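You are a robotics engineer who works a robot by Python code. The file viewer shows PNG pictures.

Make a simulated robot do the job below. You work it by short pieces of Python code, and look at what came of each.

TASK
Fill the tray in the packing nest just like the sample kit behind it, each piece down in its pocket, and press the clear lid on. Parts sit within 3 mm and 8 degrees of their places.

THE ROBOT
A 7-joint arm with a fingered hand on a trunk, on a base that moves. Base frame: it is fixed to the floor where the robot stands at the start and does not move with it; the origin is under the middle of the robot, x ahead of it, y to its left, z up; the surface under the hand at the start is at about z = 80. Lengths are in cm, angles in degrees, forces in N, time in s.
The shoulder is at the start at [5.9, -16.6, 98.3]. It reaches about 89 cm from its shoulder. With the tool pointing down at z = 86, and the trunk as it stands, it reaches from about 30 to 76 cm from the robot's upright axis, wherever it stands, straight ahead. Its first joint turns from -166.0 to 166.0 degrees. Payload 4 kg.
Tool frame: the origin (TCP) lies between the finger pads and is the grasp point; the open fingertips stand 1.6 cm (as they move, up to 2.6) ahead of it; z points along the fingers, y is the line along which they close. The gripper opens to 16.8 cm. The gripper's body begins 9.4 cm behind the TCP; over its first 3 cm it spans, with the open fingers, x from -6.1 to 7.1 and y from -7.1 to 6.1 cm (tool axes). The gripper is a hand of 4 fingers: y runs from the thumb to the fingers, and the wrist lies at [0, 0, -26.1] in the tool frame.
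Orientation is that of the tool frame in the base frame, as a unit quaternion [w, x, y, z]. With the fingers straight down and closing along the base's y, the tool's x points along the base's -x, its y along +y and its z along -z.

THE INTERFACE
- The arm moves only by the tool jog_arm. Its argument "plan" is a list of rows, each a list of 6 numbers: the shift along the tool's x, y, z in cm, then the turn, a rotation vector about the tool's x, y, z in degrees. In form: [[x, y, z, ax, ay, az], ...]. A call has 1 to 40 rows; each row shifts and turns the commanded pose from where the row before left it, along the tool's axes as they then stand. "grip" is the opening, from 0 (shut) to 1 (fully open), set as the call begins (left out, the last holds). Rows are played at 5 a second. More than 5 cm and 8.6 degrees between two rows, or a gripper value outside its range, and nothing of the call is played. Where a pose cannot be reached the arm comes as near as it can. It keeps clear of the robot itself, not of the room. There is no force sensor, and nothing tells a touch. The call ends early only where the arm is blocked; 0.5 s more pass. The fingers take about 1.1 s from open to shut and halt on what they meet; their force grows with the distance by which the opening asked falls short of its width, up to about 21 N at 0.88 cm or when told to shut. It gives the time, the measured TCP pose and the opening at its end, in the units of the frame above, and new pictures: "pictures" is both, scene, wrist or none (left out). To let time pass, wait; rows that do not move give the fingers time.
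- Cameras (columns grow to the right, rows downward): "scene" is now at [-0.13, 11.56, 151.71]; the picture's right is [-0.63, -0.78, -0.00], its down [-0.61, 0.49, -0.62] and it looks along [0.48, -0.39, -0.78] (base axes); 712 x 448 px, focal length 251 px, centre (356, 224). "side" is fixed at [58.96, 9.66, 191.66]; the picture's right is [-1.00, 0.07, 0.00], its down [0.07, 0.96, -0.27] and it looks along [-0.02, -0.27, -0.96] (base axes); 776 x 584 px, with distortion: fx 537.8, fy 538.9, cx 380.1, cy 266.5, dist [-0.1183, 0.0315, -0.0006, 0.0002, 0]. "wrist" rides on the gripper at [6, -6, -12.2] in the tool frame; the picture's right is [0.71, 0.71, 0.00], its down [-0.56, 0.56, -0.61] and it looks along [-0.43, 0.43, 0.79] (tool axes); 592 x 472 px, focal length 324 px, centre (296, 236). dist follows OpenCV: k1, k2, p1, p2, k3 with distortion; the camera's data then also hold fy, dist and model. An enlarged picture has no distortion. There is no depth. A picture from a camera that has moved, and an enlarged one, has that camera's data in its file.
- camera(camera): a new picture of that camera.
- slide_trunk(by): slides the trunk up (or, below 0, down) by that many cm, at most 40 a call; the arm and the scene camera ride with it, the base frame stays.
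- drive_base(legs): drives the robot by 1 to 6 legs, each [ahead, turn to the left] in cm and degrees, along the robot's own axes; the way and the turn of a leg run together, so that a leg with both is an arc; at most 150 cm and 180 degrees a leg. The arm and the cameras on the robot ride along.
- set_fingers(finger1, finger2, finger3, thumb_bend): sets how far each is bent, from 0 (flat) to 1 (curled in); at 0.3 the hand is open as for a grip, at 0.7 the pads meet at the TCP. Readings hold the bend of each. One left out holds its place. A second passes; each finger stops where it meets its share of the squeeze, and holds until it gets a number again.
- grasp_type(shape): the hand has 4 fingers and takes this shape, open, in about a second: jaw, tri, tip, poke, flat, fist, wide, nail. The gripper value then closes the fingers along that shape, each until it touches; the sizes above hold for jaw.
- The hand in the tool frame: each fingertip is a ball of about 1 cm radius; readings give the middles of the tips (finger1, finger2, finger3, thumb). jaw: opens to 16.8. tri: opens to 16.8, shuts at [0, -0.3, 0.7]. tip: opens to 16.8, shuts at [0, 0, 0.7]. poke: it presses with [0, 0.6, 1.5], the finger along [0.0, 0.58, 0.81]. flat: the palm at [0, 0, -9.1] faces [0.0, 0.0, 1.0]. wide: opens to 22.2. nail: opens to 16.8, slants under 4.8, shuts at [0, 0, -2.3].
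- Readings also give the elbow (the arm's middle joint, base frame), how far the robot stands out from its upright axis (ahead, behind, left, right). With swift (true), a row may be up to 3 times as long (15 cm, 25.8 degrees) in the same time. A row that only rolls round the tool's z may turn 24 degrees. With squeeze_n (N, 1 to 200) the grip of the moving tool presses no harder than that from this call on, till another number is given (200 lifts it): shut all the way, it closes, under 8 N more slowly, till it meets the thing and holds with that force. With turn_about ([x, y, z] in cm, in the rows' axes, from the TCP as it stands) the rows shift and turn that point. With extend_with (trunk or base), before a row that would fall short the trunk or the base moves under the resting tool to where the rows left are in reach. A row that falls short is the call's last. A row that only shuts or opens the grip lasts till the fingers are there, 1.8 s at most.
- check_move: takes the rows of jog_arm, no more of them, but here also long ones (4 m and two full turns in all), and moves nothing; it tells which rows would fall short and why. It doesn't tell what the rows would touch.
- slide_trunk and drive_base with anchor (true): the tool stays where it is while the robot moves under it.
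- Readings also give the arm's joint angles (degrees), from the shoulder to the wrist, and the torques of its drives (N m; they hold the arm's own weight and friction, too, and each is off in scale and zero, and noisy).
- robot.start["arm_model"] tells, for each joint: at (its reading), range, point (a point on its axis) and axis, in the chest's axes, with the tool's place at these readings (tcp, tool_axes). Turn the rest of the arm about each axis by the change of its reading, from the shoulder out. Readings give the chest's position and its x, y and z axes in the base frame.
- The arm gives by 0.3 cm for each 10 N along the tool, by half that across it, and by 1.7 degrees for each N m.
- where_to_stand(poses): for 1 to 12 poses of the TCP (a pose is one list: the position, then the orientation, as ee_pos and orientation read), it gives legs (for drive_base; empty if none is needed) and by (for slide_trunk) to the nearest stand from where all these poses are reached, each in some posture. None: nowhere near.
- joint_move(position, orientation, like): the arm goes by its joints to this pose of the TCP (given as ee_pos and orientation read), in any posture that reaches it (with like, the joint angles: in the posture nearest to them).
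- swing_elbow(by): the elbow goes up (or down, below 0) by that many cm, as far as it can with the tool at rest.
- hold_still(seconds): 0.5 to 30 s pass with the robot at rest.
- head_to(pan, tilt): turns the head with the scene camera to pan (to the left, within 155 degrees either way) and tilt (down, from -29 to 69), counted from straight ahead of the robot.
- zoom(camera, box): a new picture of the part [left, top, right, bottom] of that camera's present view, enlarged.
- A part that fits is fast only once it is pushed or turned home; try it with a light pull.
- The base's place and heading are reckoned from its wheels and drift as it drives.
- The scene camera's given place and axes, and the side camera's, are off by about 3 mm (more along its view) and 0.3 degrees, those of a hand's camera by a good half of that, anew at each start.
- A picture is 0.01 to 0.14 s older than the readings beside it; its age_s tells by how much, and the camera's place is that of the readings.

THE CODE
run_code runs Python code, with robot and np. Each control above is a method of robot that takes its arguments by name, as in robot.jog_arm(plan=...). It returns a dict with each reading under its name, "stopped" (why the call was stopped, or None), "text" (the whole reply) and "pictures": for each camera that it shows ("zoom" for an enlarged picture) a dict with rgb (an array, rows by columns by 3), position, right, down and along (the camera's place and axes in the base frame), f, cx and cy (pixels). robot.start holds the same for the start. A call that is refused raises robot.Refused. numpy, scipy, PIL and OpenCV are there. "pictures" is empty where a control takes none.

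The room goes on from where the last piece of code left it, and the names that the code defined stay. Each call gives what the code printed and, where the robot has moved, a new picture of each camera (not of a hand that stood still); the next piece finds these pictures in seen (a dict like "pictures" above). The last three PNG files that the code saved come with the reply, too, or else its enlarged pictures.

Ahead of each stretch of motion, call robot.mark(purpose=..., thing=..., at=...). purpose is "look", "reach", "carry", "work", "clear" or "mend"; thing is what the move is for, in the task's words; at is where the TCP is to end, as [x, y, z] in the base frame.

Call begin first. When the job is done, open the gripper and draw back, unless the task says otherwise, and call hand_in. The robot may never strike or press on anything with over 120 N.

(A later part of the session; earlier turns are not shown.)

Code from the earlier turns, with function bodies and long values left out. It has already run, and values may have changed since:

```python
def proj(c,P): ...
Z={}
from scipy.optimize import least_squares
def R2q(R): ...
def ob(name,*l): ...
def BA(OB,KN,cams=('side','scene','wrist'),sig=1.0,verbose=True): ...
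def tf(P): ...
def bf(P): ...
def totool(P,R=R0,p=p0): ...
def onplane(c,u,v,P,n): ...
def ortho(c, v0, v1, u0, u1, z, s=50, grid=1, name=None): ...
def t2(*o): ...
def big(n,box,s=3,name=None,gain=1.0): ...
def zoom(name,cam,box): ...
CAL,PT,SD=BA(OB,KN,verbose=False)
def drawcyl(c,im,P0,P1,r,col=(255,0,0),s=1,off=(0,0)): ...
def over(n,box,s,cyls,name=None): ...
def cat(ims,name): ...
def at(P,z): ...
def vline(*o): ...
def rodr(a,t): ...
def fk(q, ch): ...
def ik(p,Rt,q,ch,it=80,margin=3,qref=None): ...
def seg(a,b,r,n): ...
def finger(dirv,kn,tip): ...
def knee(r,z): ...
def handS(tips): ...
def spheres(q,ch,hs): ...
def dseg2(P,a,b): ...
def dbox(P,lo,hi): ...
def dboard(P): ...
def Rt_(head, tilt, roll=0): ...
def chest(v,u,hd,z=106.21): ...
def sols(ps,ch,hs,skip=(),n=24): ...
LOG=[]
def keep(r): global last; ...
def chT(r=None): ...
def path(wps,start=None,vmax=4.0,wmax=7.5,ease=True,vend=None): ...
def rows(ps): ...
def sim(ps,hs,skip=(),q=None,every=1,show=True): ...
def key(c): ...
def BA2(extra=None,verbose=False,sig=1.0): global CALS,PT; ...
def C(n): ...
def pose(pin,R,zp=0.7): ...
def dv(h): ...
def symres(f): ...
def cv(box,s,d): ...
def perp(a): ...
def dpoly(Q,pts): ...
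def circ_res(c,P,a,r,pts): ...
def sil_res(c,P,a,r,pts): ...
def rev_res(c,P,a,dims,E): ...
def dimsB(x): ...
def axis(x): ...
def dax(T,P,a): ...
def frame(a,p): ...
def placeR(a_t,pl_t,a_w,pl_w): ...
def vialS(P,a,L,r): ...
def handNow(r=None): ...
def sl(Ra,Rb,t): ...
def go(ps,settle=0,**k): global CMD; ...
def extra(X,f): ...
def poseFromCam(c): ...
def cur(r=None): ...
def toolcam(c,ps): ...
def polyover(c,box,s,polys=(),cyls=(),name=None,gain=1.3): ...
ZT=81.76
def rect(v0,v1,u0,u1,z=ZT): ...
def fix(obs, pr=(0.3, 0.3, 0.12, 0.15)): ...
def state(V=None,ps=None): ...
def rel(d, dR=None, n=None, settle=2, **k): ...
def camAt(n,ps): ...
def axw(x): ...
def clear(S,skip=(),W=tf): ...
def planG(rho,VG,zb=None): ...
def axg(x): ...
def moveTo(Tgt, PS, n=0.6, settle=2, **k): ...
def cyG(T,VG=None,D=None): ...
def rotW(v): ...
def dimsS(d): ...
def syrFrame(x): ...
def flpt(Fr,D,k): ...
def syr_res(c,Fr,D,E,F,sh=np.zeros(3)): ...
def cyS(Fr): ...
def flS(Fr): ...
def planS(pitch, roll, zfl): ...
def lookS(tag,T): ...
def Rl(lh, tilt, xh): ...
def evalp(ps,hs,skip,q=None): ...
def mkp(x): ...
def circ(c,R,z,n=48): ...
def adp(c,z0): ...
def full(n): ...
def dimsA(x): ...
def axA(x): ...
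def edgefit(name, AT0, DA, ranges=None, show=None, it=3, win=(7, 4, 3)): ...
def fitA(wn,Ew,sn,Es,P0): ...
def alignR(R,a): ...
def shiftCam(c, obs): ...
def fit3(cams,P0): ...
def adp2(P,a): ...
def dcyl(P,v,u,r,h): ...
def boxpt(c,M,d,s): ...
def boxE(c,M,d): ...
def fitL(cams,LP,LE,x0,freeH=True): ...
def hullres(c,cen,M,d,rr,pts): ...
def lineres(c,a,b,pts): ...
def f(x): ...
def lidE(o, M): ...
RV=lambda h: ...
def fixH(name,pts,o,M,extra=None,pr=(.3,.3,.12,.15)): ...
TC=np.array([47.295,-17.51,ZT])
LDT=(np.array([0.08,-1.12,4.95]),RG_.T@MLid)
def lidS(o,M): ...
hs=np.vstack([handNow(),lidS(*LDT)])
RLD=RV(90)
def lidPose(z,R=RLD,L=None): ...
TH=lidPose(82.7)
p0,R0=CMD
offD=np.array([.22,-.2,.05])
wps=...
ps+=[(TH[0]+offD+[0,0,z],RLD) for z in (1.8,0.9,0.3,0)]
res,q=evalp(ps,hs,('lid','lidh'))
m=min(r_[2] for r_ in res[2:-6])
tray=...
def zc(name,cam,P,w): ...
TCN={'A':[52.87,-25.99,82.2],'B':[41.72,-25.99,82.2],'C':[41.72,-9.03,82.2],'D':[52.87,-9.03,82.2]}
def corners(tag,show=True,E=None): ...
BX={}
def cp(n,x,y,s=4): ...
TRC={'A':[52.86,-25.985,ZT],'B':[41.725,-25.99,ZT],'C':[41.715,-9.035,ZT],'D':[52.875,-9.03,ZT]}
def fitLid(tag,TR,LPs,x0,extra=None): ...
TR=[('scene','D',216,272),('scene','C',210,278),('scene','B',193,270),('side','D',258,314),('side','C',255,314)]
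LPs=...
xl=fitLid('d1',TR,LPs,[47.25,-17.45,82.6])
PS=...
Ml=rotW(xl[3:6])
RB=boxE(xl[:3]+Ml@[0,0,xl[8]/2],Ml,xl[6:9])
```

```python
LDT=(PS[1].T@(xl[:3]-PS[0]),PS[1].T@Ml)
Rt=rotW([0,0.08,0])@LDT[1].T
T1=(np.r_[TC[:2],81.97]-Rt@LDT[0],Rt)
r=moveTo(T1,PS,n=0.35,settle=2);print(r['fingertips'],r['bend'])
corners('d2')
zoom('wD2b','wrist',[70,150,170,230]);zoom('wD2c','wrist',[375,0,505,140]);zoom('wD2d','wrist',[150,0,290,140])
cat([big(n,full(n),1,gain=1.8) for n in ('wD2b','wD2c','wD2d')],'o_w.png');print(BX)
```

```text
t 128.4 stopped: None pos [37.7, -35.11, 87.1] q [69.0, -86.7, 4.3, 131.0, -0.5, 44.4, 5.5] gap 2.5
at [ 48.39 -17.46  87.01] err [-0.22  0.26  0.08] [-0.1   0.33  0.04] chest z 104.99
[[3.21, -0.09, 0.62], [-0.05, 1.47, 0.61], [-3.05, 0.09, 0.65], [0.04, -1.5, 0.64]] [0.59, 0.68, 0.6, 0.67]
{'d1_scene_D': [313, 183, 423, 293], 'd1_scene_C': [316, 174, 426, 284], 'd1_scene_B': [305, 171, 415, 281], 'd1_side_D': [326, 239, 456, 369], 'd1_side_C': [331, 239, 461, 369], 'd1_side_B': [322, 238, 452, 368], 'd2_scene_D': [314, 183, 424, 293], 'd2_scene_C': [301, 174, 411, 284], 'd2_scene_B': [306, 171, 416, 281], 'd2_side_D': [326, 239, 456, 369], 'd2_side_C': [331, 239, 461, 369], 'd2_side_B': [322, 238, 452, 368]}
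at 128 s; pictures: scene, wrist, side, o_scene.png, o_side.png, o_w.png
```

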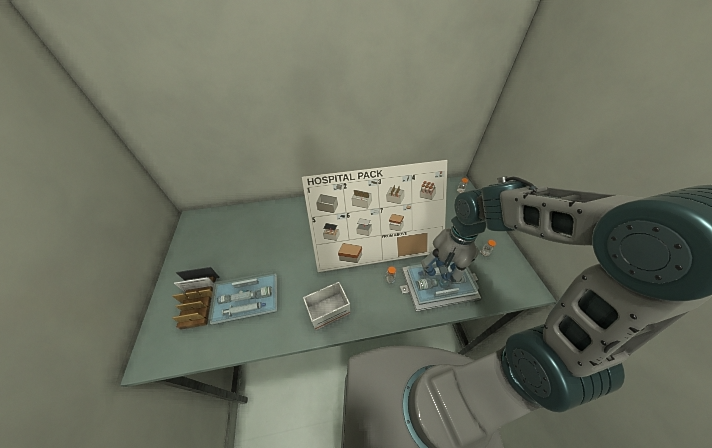

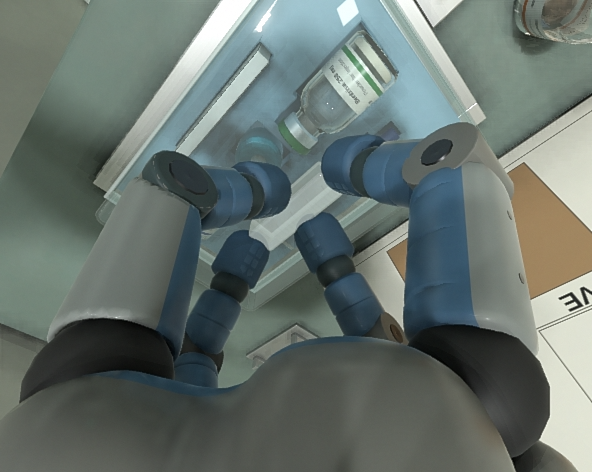

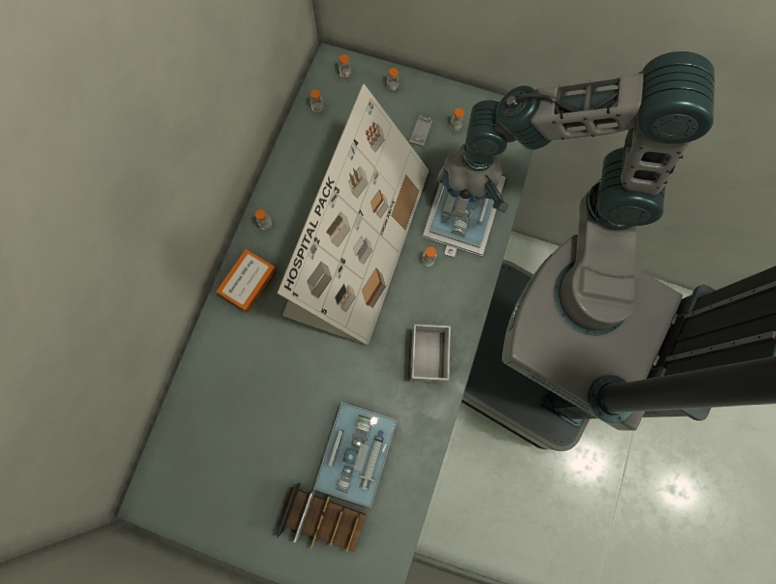

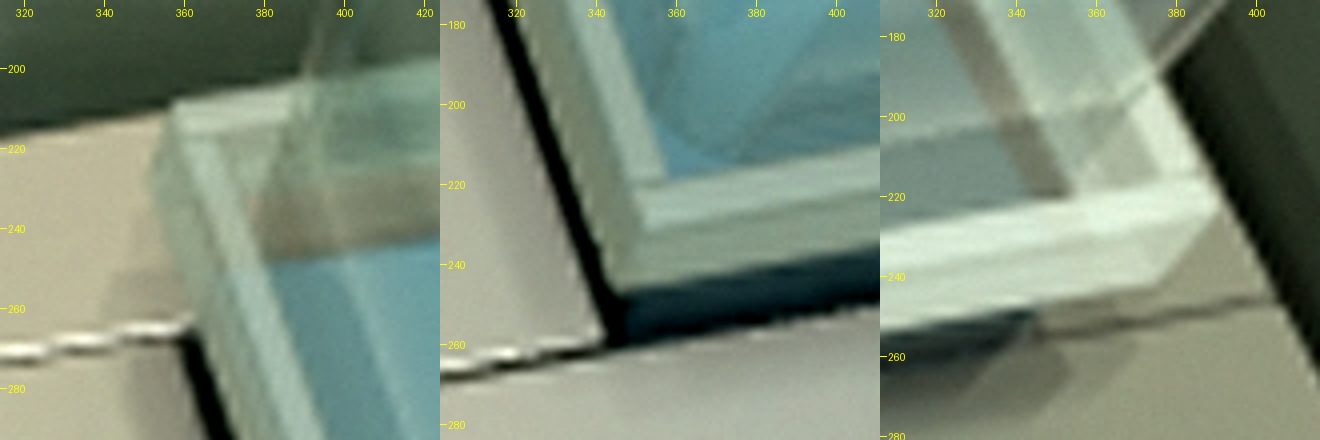

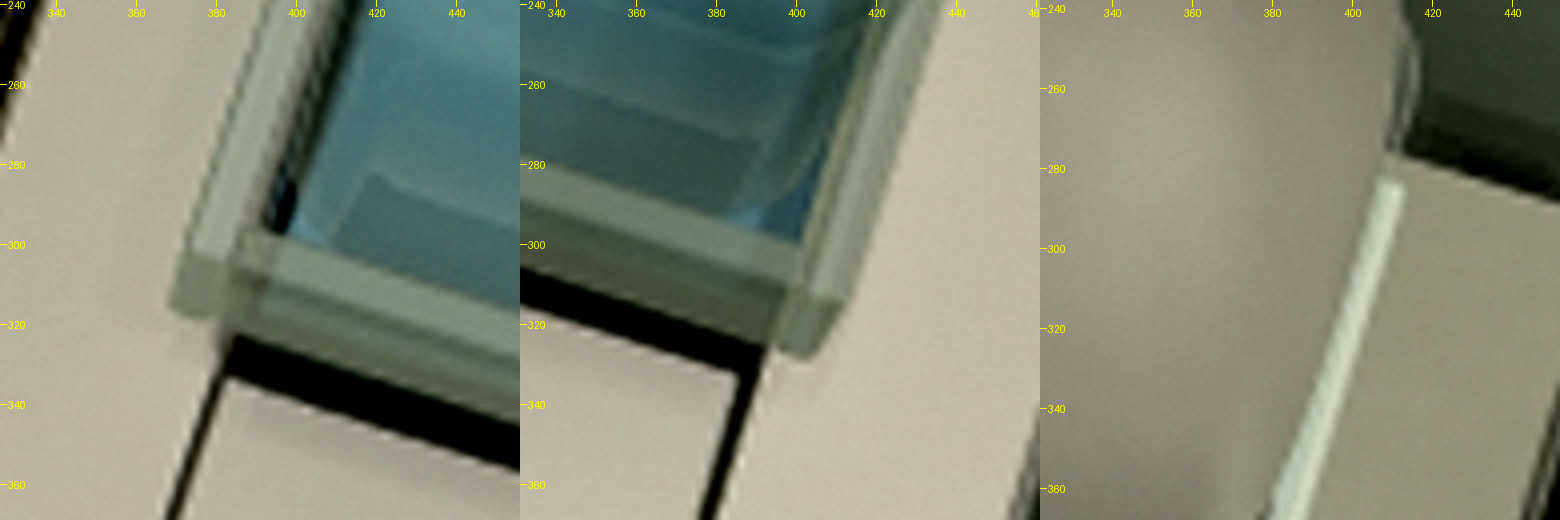

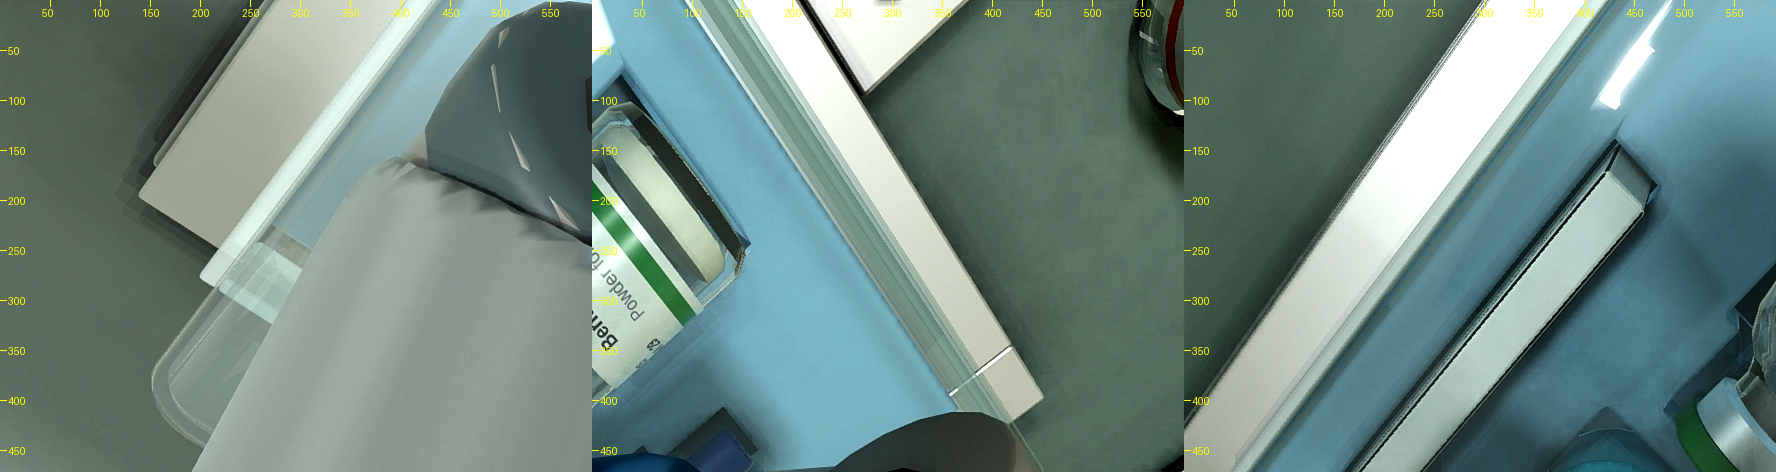

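```python
LPs=[('scene','D',1,173,103),('scene','D',0,150,182),('scene','C',0,175,293),('scene','C',1,203,222),('scene','B',0,275,285),('scene','B',1,338,205),('side','D',1,178,250),('side','D',0,167,305),('side','C',0,292,362),('side','C',1,328,301),('side','B',1,366,183)]
xl=fitLid('d2',TR,LPs,[47.3,-17.5,82.0])
PS=fix([('wD2b','B',273,227),('wD2c','pg1',157,244),('wD2c','pg2',31,75),('wD2d','pl2',433,140),('wD2d','pl1',475,188)],pr=(.3,.3,.2,.2));print(PS[0],PS[0]-CMD[0])
Ml=rotW(xl[3:6]);RB=boxE(xl[:3]+Ml@[0,0,xl[8]/2],Ml,xl[6:9])
print('lid in tool',PS[1].T@(xl[:3]-PS[0]),'lid by wrist',PS[0]+PS[1]@LDT[0])
cat([polyover(camAt(n,PS),full(n),1,RB+tray,gain=1.8) for n in ('wD2b','wD2c','wD2d')],'o_w.png')
```

```text
scene [[2.4, 1.3], [1.8, 3.4], [1.9, 1.5]]
side [[1.9, 4.1], [2.5, 4.5]]
[ 47.38 -17.48  82.08   0.27  -0.07  -0.07  11.7   17.45   0.75] 
sd [0.01 0.02 0.04 0.23 0.2  0.06 0.02 0.05 0.03] [ 0.3 -0.5  0.  -0.4  0.5 -0.6  1.9  0.   1.6 -0.8  1.4  1.3  0.4  0.3 -1.1  2.5 -0.   0.3 -0.4  0.9 -0.7  1.7 -2.  -2.6  2.4]
fix [ 0.09 -0.04  0.02  0.38 -0.08  0.17] res [ 0.3 -0.6  0.2  0.3  0.8 -1.3 -2.2  0.4  0.8  1.6]
[ 48.48 -17.49  87.03] [-0.13  0.22  0.09]
lid in tool [-0.03 -1.13  4.94] lid by wrist [ 47.34 -17.49  82.15]
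at 128 s; pictures: o_w.png
```

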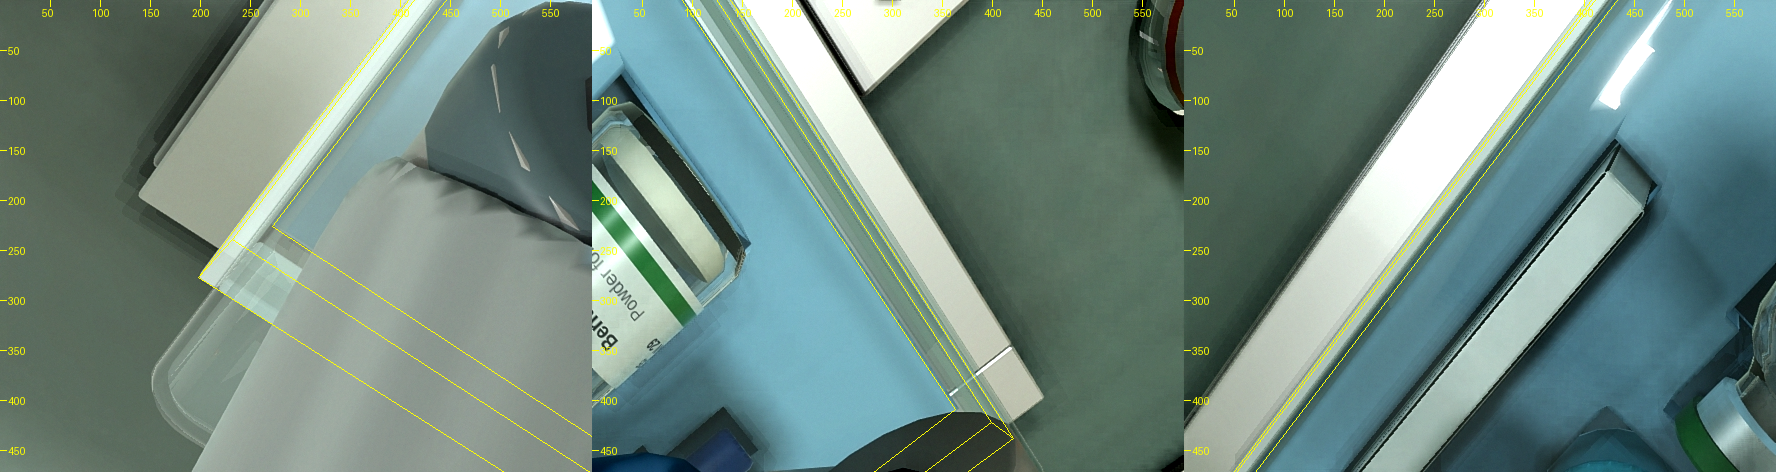

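```python
p,R=CMD
ps=[CMD,(p+[-0.05,-0.03,-0.12],R),(p+[-0.05,-0.04,-0.3],R),(p+[-0.05,-0.04,-0.5],R),(p+[-0.05,-0.04,-0.65],R)]
r=go(ps,settle=1);print(r['fingertips'],r['bend'],r['joint torques'])
corners('d3')
zoom('wD3b','wrist',[70,150,170,230]);zoom('wD3c','wrist',[375,0,505,140]);zoom('wD3d','wrist',[150,0,290,140])
cat([big(n,full(n),1,gain=1.8) for n in ('wD3b','wD3c','wD3d')],'o_w.png');print([r_['joint torques'] for r_ in LOG[-3:]])
```

```text
t 129.9 stopped: None pos [37.8, -35.04, 86.19] q [68.9, -86.5, 5.5, 131.5, -0.5, 42.7, 5.2] gap 2.51
at [ 48.26 -17.61  86.12] err [-0.3   0.14 -0.17] [-0.15  0.31  0.04] chest z 104.99
[[3.21, -0.09, 0.62], [-0.05, 1.47, 0.61], [-3.05, 0.09, 0.65], [0.04, -1.5, 0.64]] [0.59, 0.68, 0.6, 0.67] [0.04, -0.74, -7.15, -6.24, 0.1, 0.02, 0.06]
[[-0.1, -0.76, -6.97, -6.61, 0.01, 0.0, 0.04], [-0.16, -0.78, -6.86, -6.51, -0.02, -0.04, 0.05], [0.04, -0.74, -7.15, -6.24, 0.1, 0.02, 0.06]]
at 130 s; pictures: scene, wrist, side, o_scene.png, o_side.png, o_w.png
```

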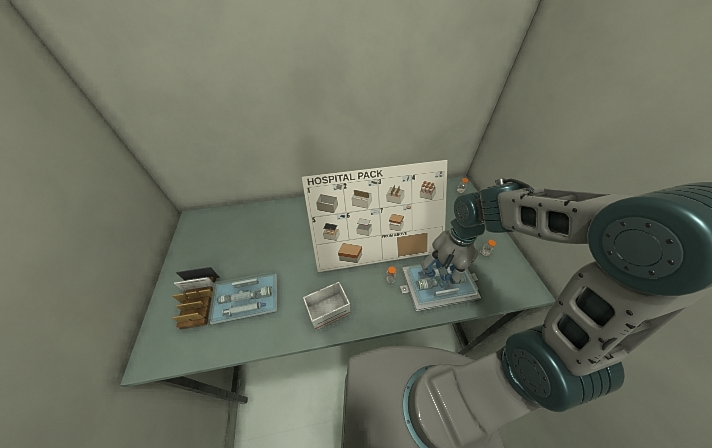

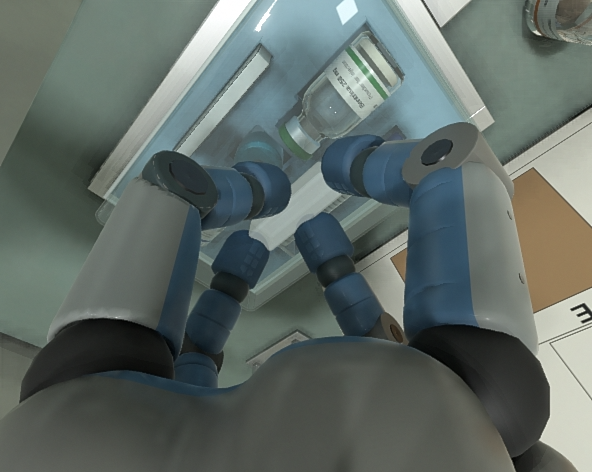

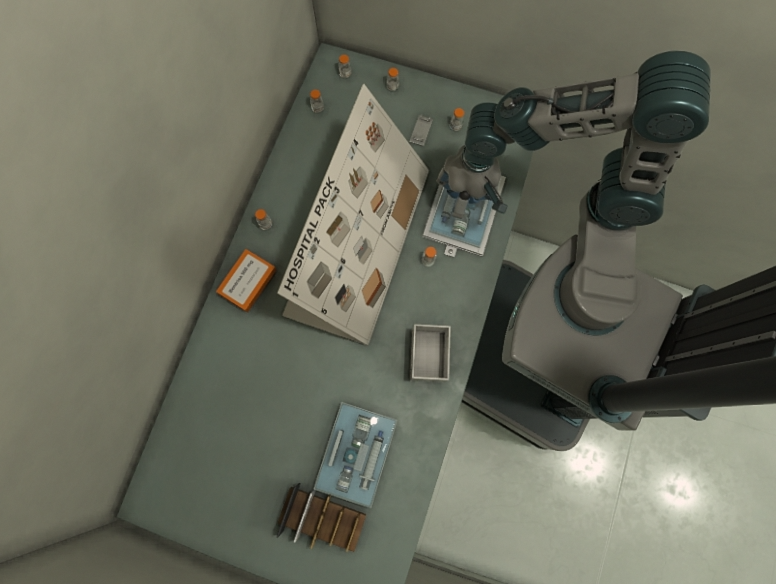

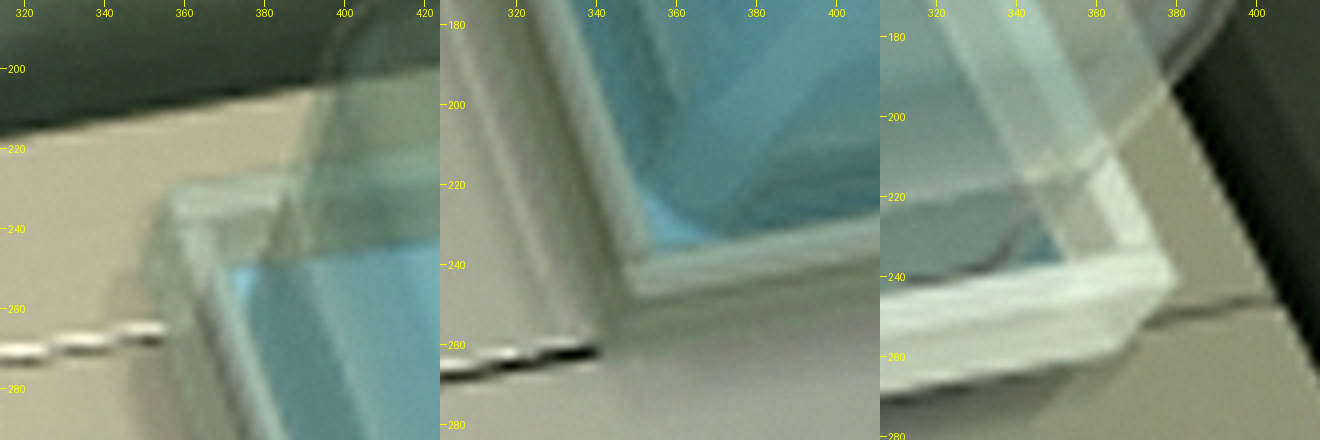

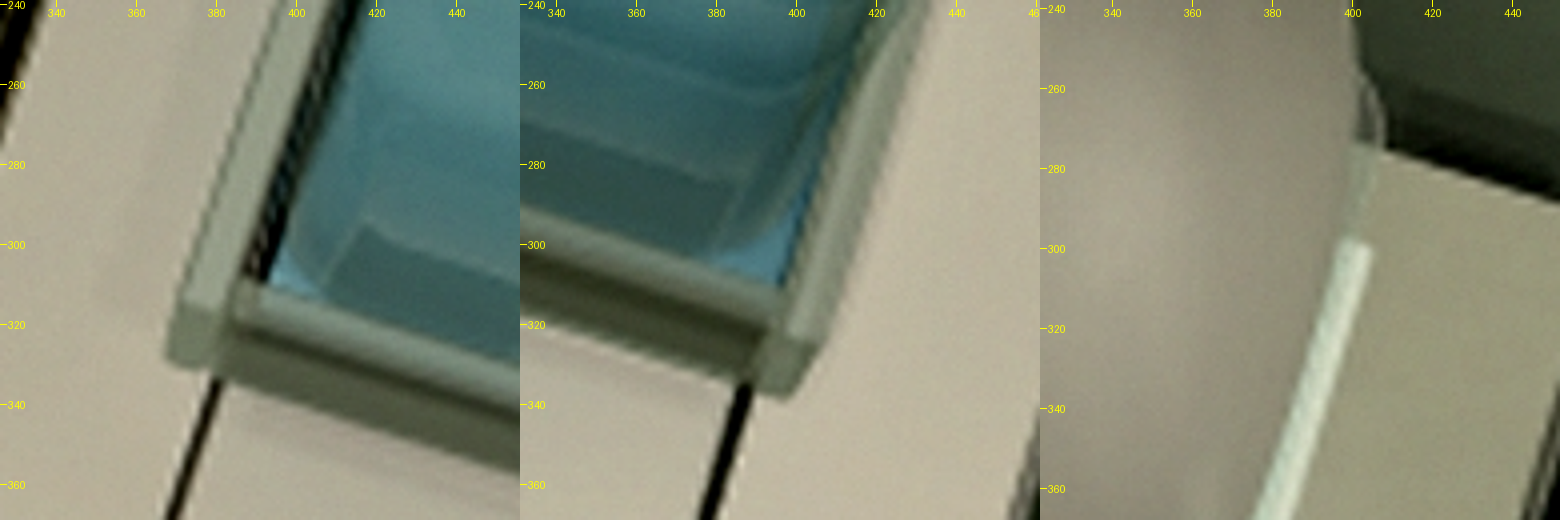

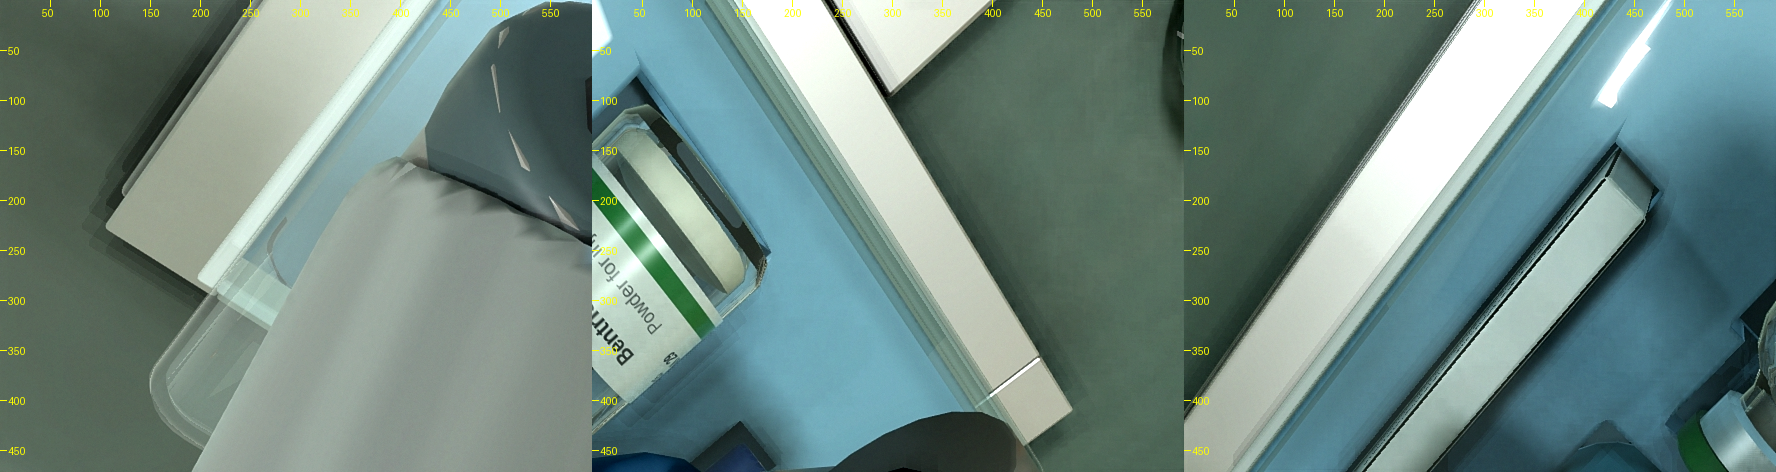

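```python
LPs=[('scene','D',1,167,187),('scene','D',0,142,266),('scene','C',0,163,357),('scene','C',1,193,293),('scene','B',0,241,350),('scene','B',1,300,277),('side','D',1,175,303),('side','D',0,163,357),('side','C',0,273,402),('side','C',1,308,345),('side','B',1,333,247)]
xl=fitLid('d3',TR,LPs,[47.3,-17.5,81.4])
zoom('cS2','scene',[254,295,286,315]);zoom('cS3','scene',[203,308,235,328]);zoom('cS4','scene',[256,268,288,288])
cat([big('cS2',[380,150,640,380],3,gain=1.8),big('cS3',[80,170,340,400],3,gain=1.8)],'o1.png')
big('cS4',[330,60,620,330],4,'o2.png',gain=1.8)
```

```text
scene [[2.0, 1.4], [1.4, 3.6], [1.5, 1.5]]
side [[1.9, 4.1], [2.5, 4.5]]
[ 47.35 -17.56  81.36   0.32   0.05  -0.01  11.69  17.47   0.72] 
sd [0.01 0.02 0.04 0.19 0.2  0.05 0.01 0.03 0.03] [-0.3 -0.2  0.2 -1.3  0.7 -0.   1.1 -0.2  0.8 -0.3  0.7  1.   0.4  0.3 -0.6  1.9 -0.   0.1 -0.7  0.4 -0.3  0.6 -2.3 -1.9  1.2]
at 130 s; pictures: o1.png, o2.png
```

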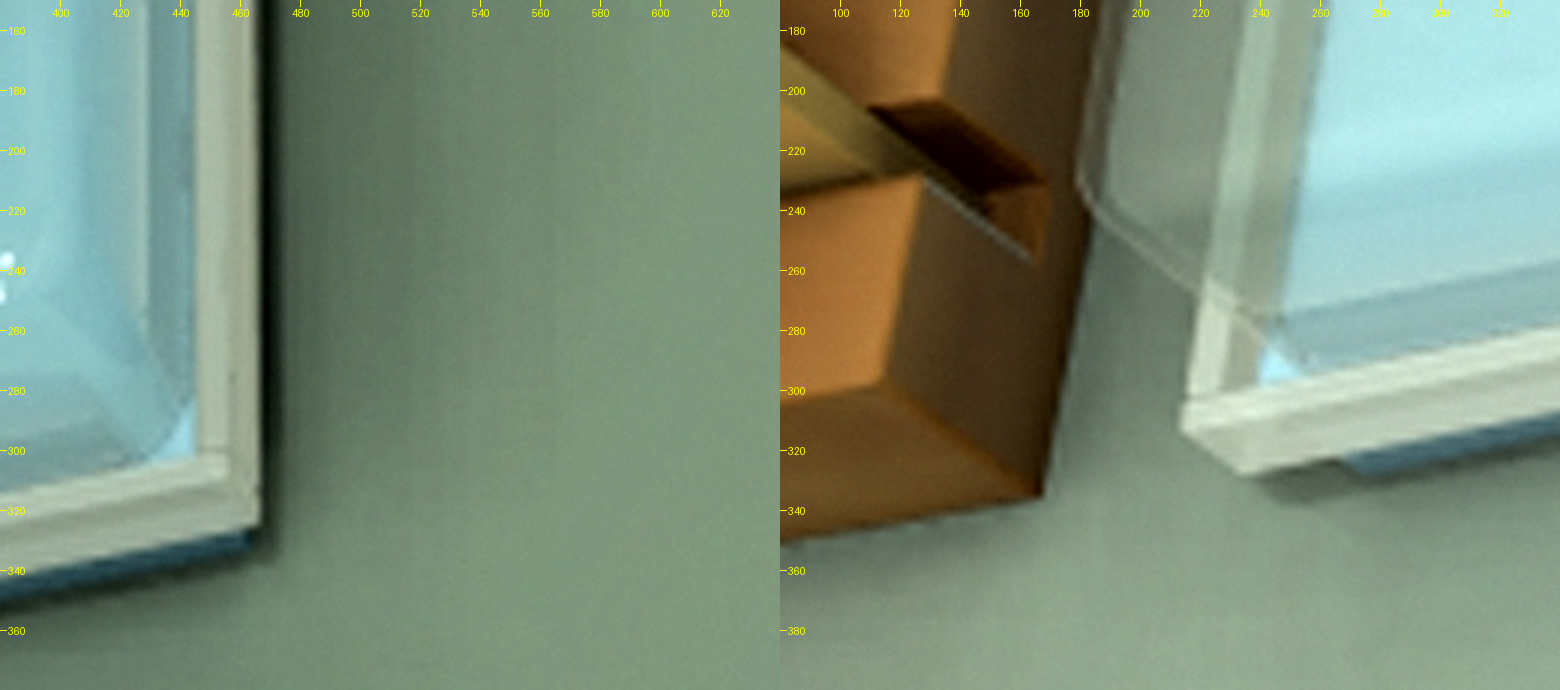

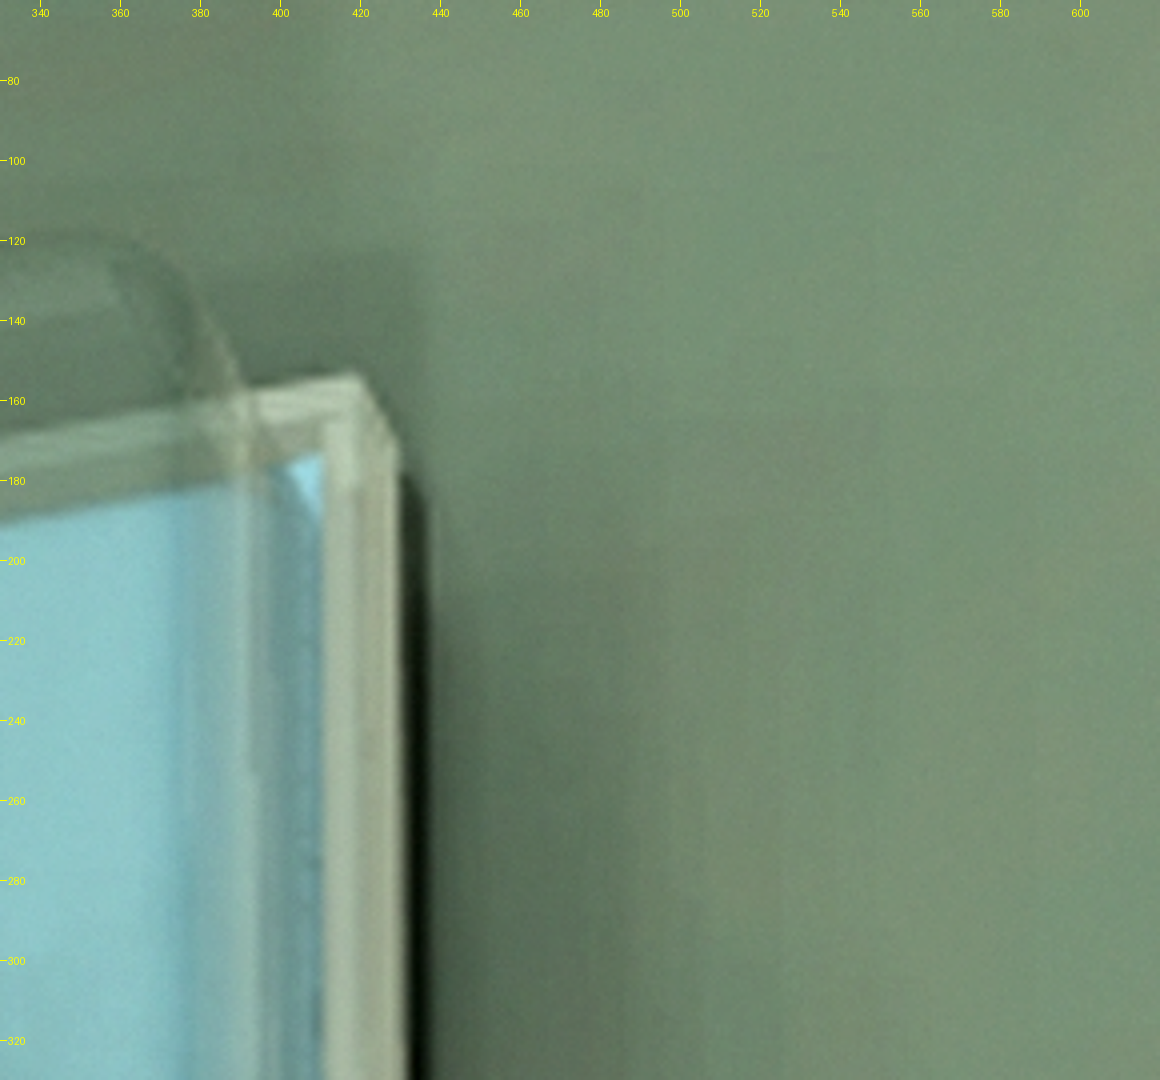

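```python
def Jv(r):
    q=np.array(r['joint angles'],float);x,R,fr,P,A=fk(q,chT(r));return np.cross(A,x-P)/100.
tau0=np.mean([r_['joint torques'] for r_ in LOG[-3:]],0)
def force(r):
    d=np.array(r['joint torques'])-tau0;J=Jv(r)
    F=np.linalg.lstsq(J,-d,rcond=None)[0];return F.round(1),round(float(-d@J[:,2]/(J[:,2]@J[:,2])),1)
robot.mark(purpose='work',thing='lid',at=[float(v) for v in bf([48.45,-17.55,85.6])])
p,R=CMD
ps=[CMD]+[(p+[0,0,-z],R) for z in (0.2,0.45,0.7,0.9,1.0)]
r=go(ps,settle=1);print(r['fingertips'],r['bend'],r['joint torques'],force(r))
corners('d4');print([BX[f'd4_{c}_{k}'] for c in('scene','side') for k in 'DCB'])
```

```text
t 131.4 stopped: None pos [37.67, -35.14, 86.07] q [68.7, -86.5, 5.6, 131.8, -0.2, 42.1, 5.3] gap 2.75
at [ 48.27 -17.44  85.96] err [-0.29  0.31  0.67] [-0.22  0.2   0.1 ] chest z 105.13
[[3.21, -0.09, 0.62], [-0.01, 1.52, 0.53], [-3.1, -0.02, 0.44], [-0.08, -1.41, 0.54]] [0.59, 0.68, 0.6, 0.66] [-0.71, -0.89, -1.23, -2.08, -0.21, -0.67, 0.08] (array([-1.8, -1. , 22.2]), 20.0)
[[313, 180, 423, 290], [316, 170, 426, 280], [304, 184, 414, 294], [326, 239, 456, 369], [331, 239, 461, 369], [322, 238, 452, 368]]
at 131 s; pictures: scene, wrist, side, o_scene.png, o_side.png
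```

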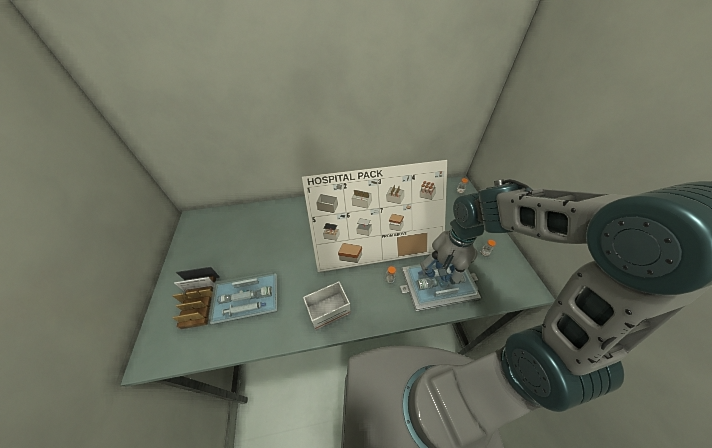

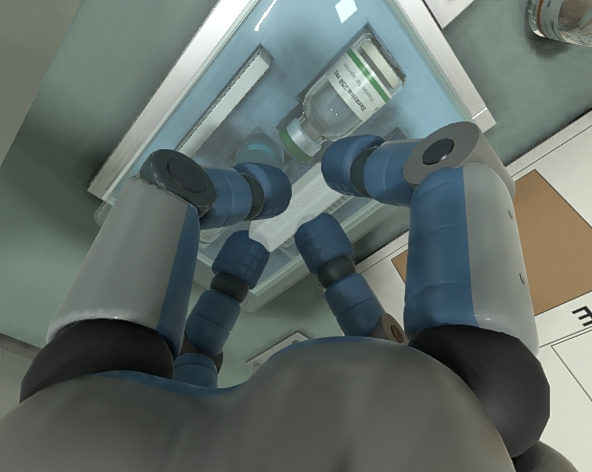

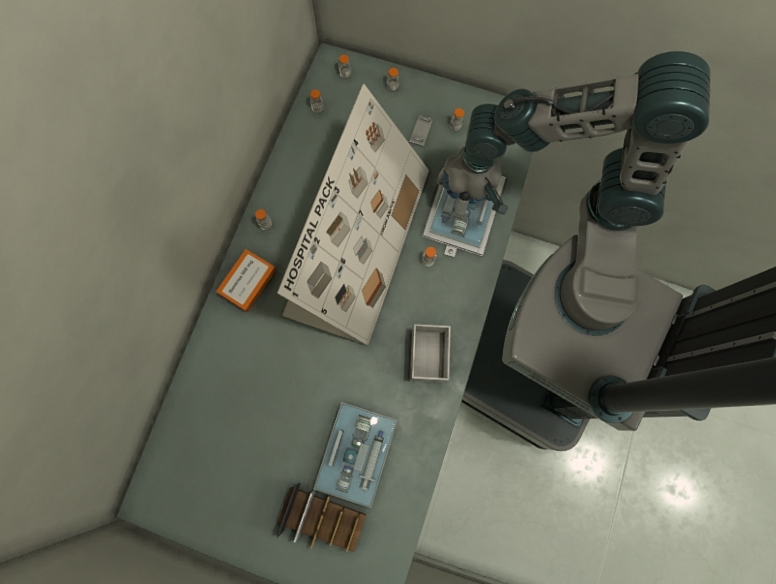

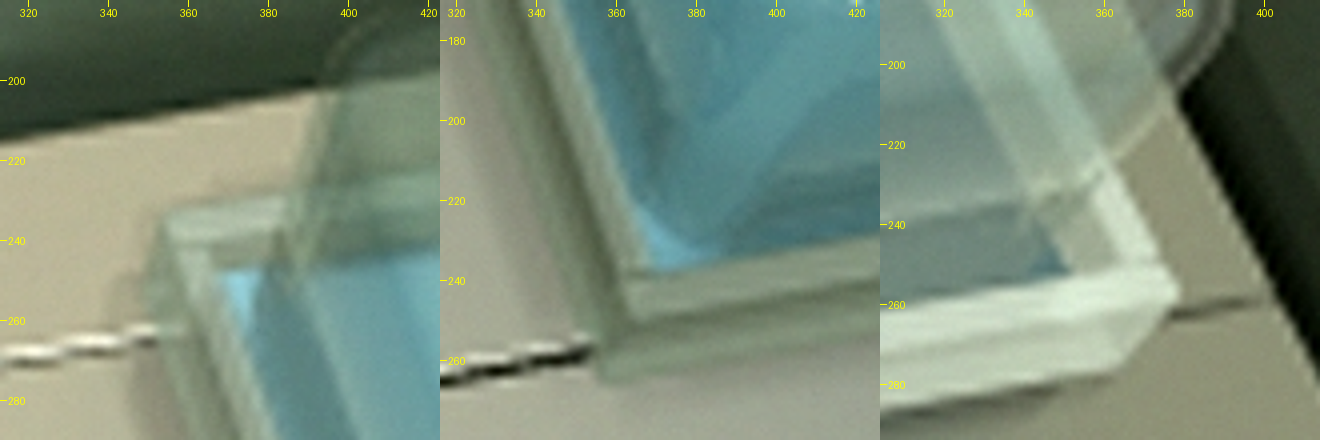

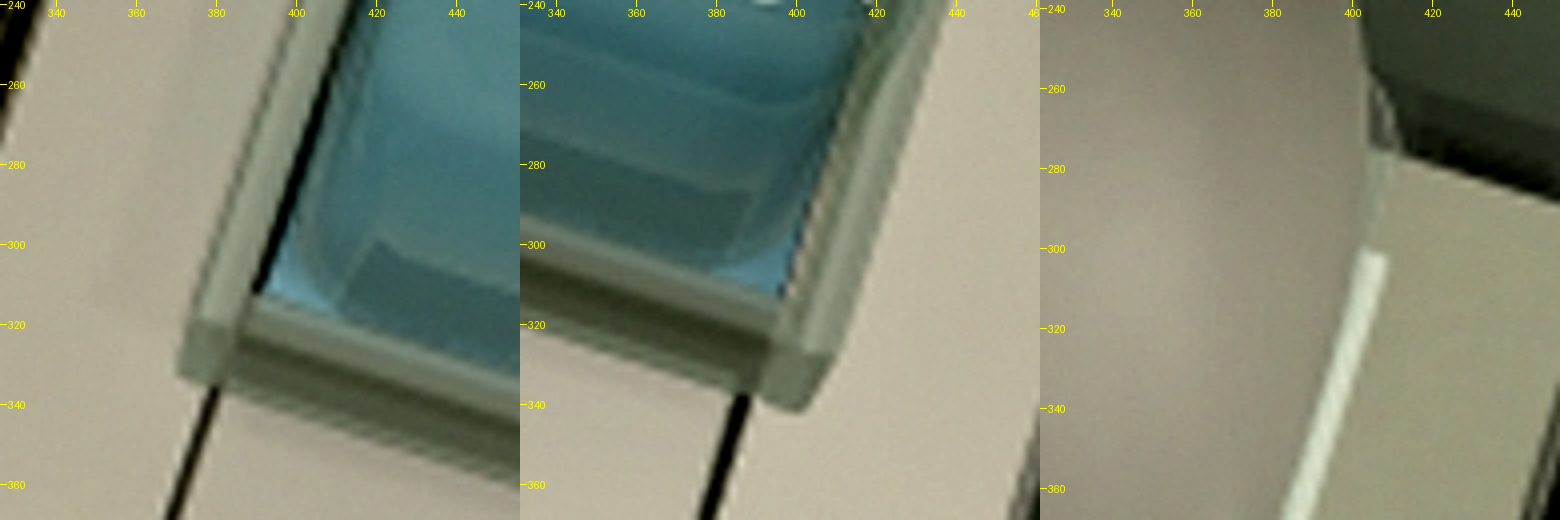

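```python
TR4=[('scene','D',217,275),('scene','C',210,282),('scene','B',194,271),('side','D',258,314),('side','C',255,314)]
LPs=[('scene','D',1,163,212),('scene','D',0,142,290),('scene','C',0,163,385),('scene','C',1,196,320),('scene','B',0,242,368),('scene','B',1,302,293),('side','D',1,188,320),('side','D',0,177,374),('side','C',0,283,415),('side','C',1,318,357),('side','B',1,348,258)]
xl=fitLid('d4',TR4,LPs,[47.3,-17.5,81.3])
# sample: lid corners and pocket corners from side and scene
zoom('sS5','side',[306,396,406,513]);zoom('cS5','scene',[203,270,287,326])
big('sS5',[150,0,650,584],2,'o1.png',gain=1.3);big('cS5',full('cS5'),2,'o2.png',gain=1.5)
```

```text
scene [[2.3, 1.7], [1.6, 4.4], [2.2, 2.4]]
side [[1.9, 4.1], [2.5, 4.5]]
[ 47.29 -17.55  81.29   0.13   0.07   0.    11.7   17.47   0.72] 
sd [0.01 0.02 0.04 0.21 0.21 0.06 0.01 0.03 0.03] [ 0.6  0.   0.2 -0.7  0.7 -0.3  0.3 -0.3  0.9 -0.5  0.6  1.1  0.2  0.  -1.   1.6  0.4  0.5 -0.2  1.1 -0.9  0.4 -2.2 -1.9  1.5]
at 131 s; pictures: o1.png, o2.png
```

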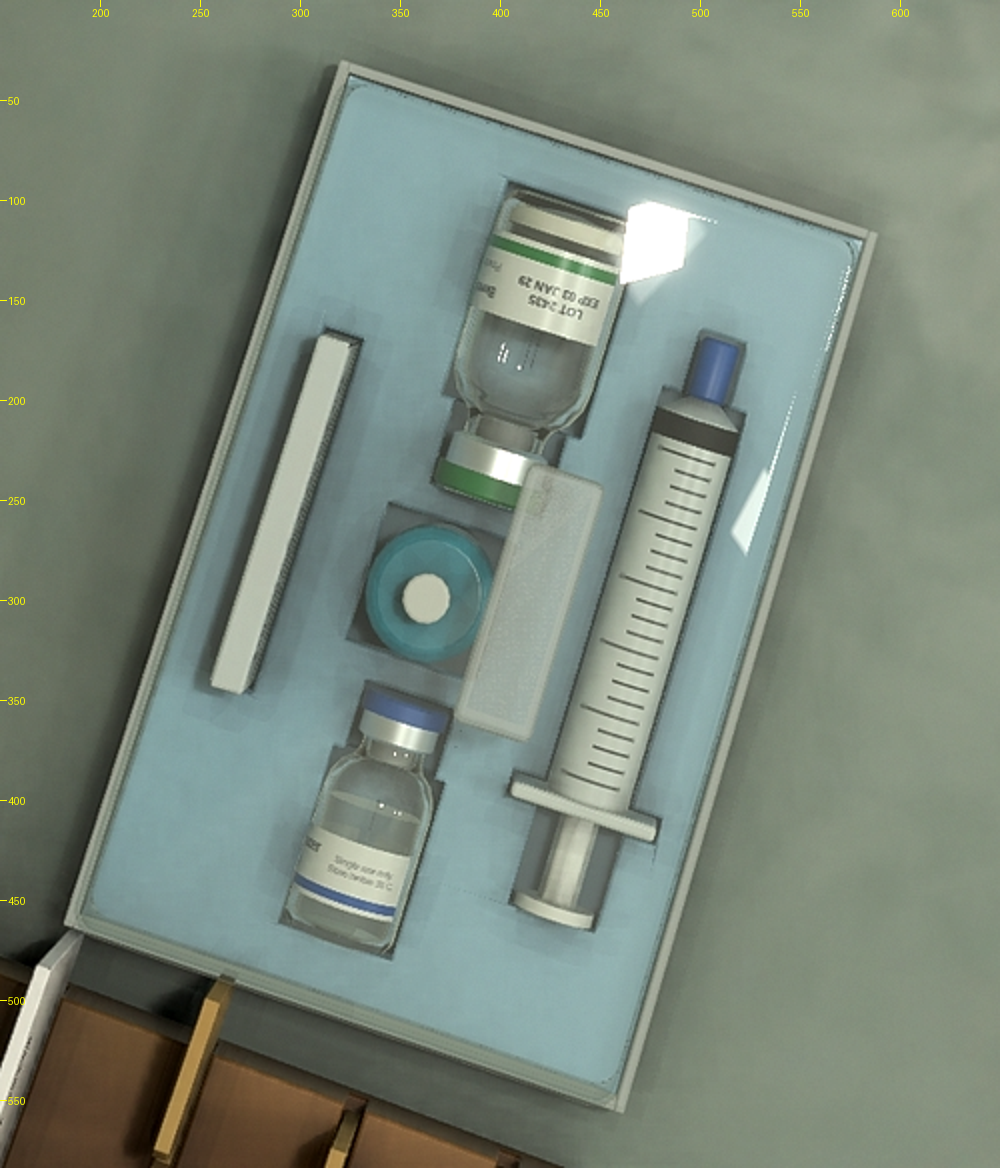

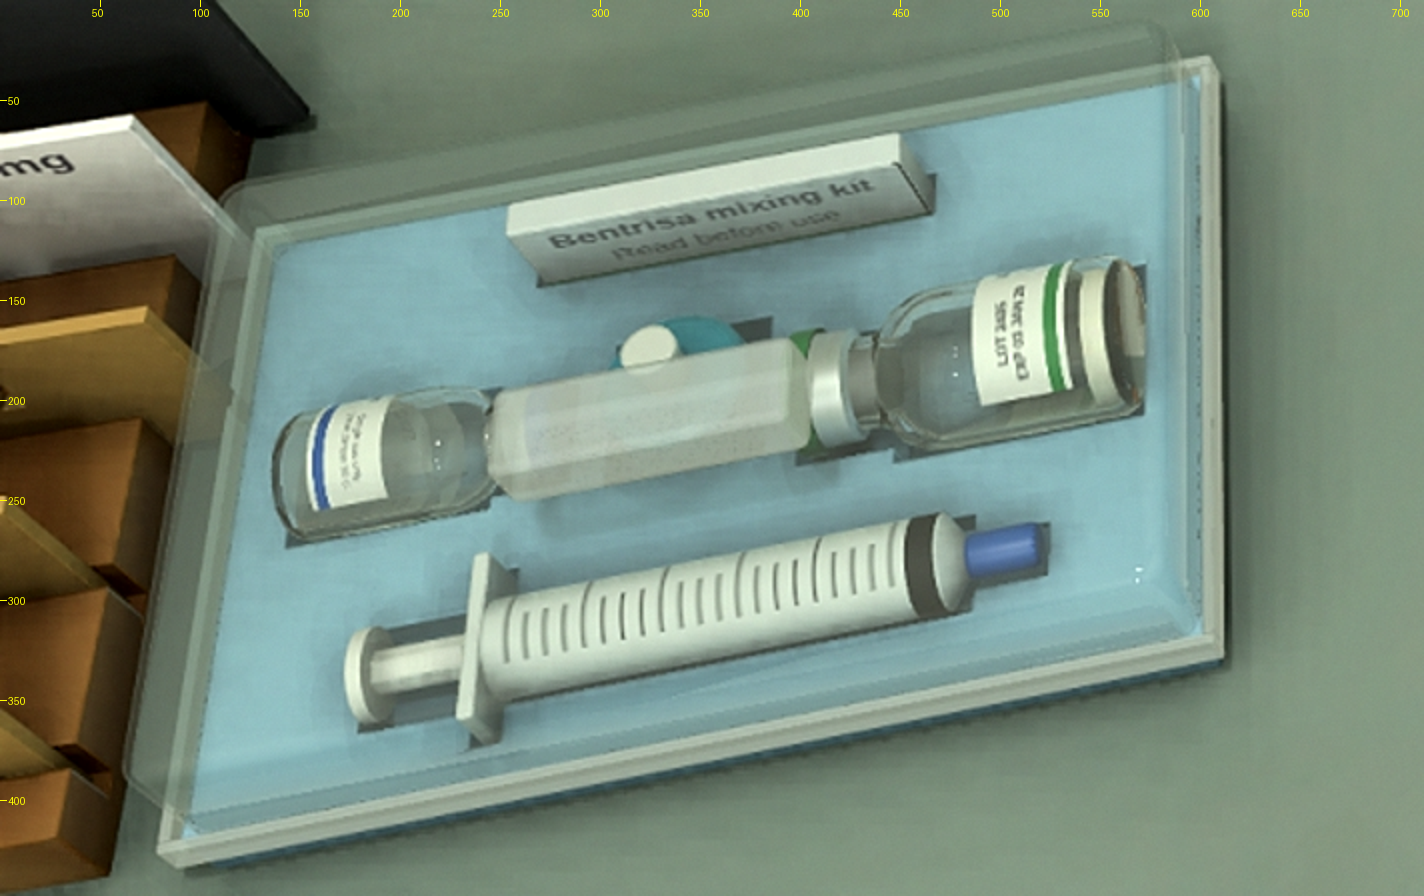

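```python
SP=[('pl4',539,288),('pl2',936,173),('pl1',935,212),('pg1',1144,414),('pg2',1146,264),('pg3',797,465),('pb1',286,548),('ps1',358,733),('pa3',772,317)]
SLd=[('cS5','C',1,1211/2,56/2),('cS5','D',0,1224/2,657/2),('cS5','A',1,157/2,851/2),('cS5','A',0,177/2,869/2),('cS5','B',1,256/2,228/2)]
sg={'A':(1,-1),'B':(-1,-1),'C':(-1,1),'D':(1,1)}
def f(x):
    M=rotW([0,0,x[3]]);c=C('cS5');r=[]
    for n,u,v in SP: r.append(proj(c,bf(x[:3]+M@(tf(PT[n])-TC)))[0]-[u/2,v/2])
    for n,k,top,u,v in SLd: r.append(proj(C(n),bf(x[:3]+M@[sg[k][0]*11.7/2,sg[k][1]*17.47/2,x[4]+.72*top]))[0]-[u,v])
    return np.concatenate(r)
s=least_squares(f,[53,39.7,81.45,180,-.5],loss='soft_l1');print(s.x.round(3),s.fun.round(1),np.sqrt(np.diag(np.linalg.inv(s.jac.T@s.jac))).round(3))
print('nest lid now',xl[2]-ZT)
```

```text
[ 52.56  39.73  81.4  181.67  -0.43] [-0.5 -0.1  0.2 -0.  -0.1  0.8  0.7 -0.4 -0.6  0.4 -0.4  0.1  0.5 -0.5  0.8 -0.5 -0.  -0.4 -0.3 -0.8 -0.   0.4 -0.1  1.8 -0.5 -0.1  0.5  0.1] [0.05 0.04 0.1  0.09 0.04]
nest lid now -0.4671265850258237
at 131 s; pictures: none, as the robot has not moved
```

```python
p,R=CMD
r=go([CMD,(p+[0,0,-0.25],R),(p+[0,0,-0.45],R)],settle=0);print(r['fingertips'],force(r))
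zoom('sP0','side',[420,205,500,265]);zoom('cP0','scene',[396,268,460,314])
p,R=CMD
r=go([CMD]+[(p+[0,0,z],R) for z in (0.5,1.0,1.35,1.6)],settle=1);print(r['fingertips'],force(r))
zoom('sP1','side',[420,205,500,265]);zoom('cP1','scene',[396,268,460,314])
corners('d5')
cat([big('cP0',[100,180,420,448],3,gain=1.5),big('cP1',[100,180,420,448],3,gain=1.5)],'o1.png')
```

```text
t 132.0 stopped: None pos [37.68, -35.13, 86.02] q [68.7, -86.5, 5.8, 131.9, -0.2, 41.8, 5.3] gap 2.87
at [ 48.18 -17.51  85.99] err [-0.37  0.25  1.16] [-0.27  0.07 -0.06] chest z 105.03
[[3.23, 0.01, 0.5], [-0.01, 1.52, 0.53], [-3.1, -0.02, 0.44], [-0.08, -1.41, 0.54]] (array([-3.4, -1.7, 35.9]), 31.7)
t 133.1 stopped: None pos [37.58, -35.04, 86.15] q [68.7, -86.3, 4.9, 132.1, -0.4, 42.6, 5.3] gap 2.8
at [ 48.27 -17.44  86.1 ] err [-0.29  0.31 -0.33] [-0.11  0.22  0.08] chest z 105.01
[[3.21, 0.0, 0.59], [-0.01, 1.52, 0.53], [-3.12, -0.03, 0.57], [-0.08, -1.41, 0.54]] (array([ 2.1, -1.4, -0.2]), 2.1)
at 134 s; pictures: scene, wrist, side, o_scene.png, o_side.png, o1.png
```

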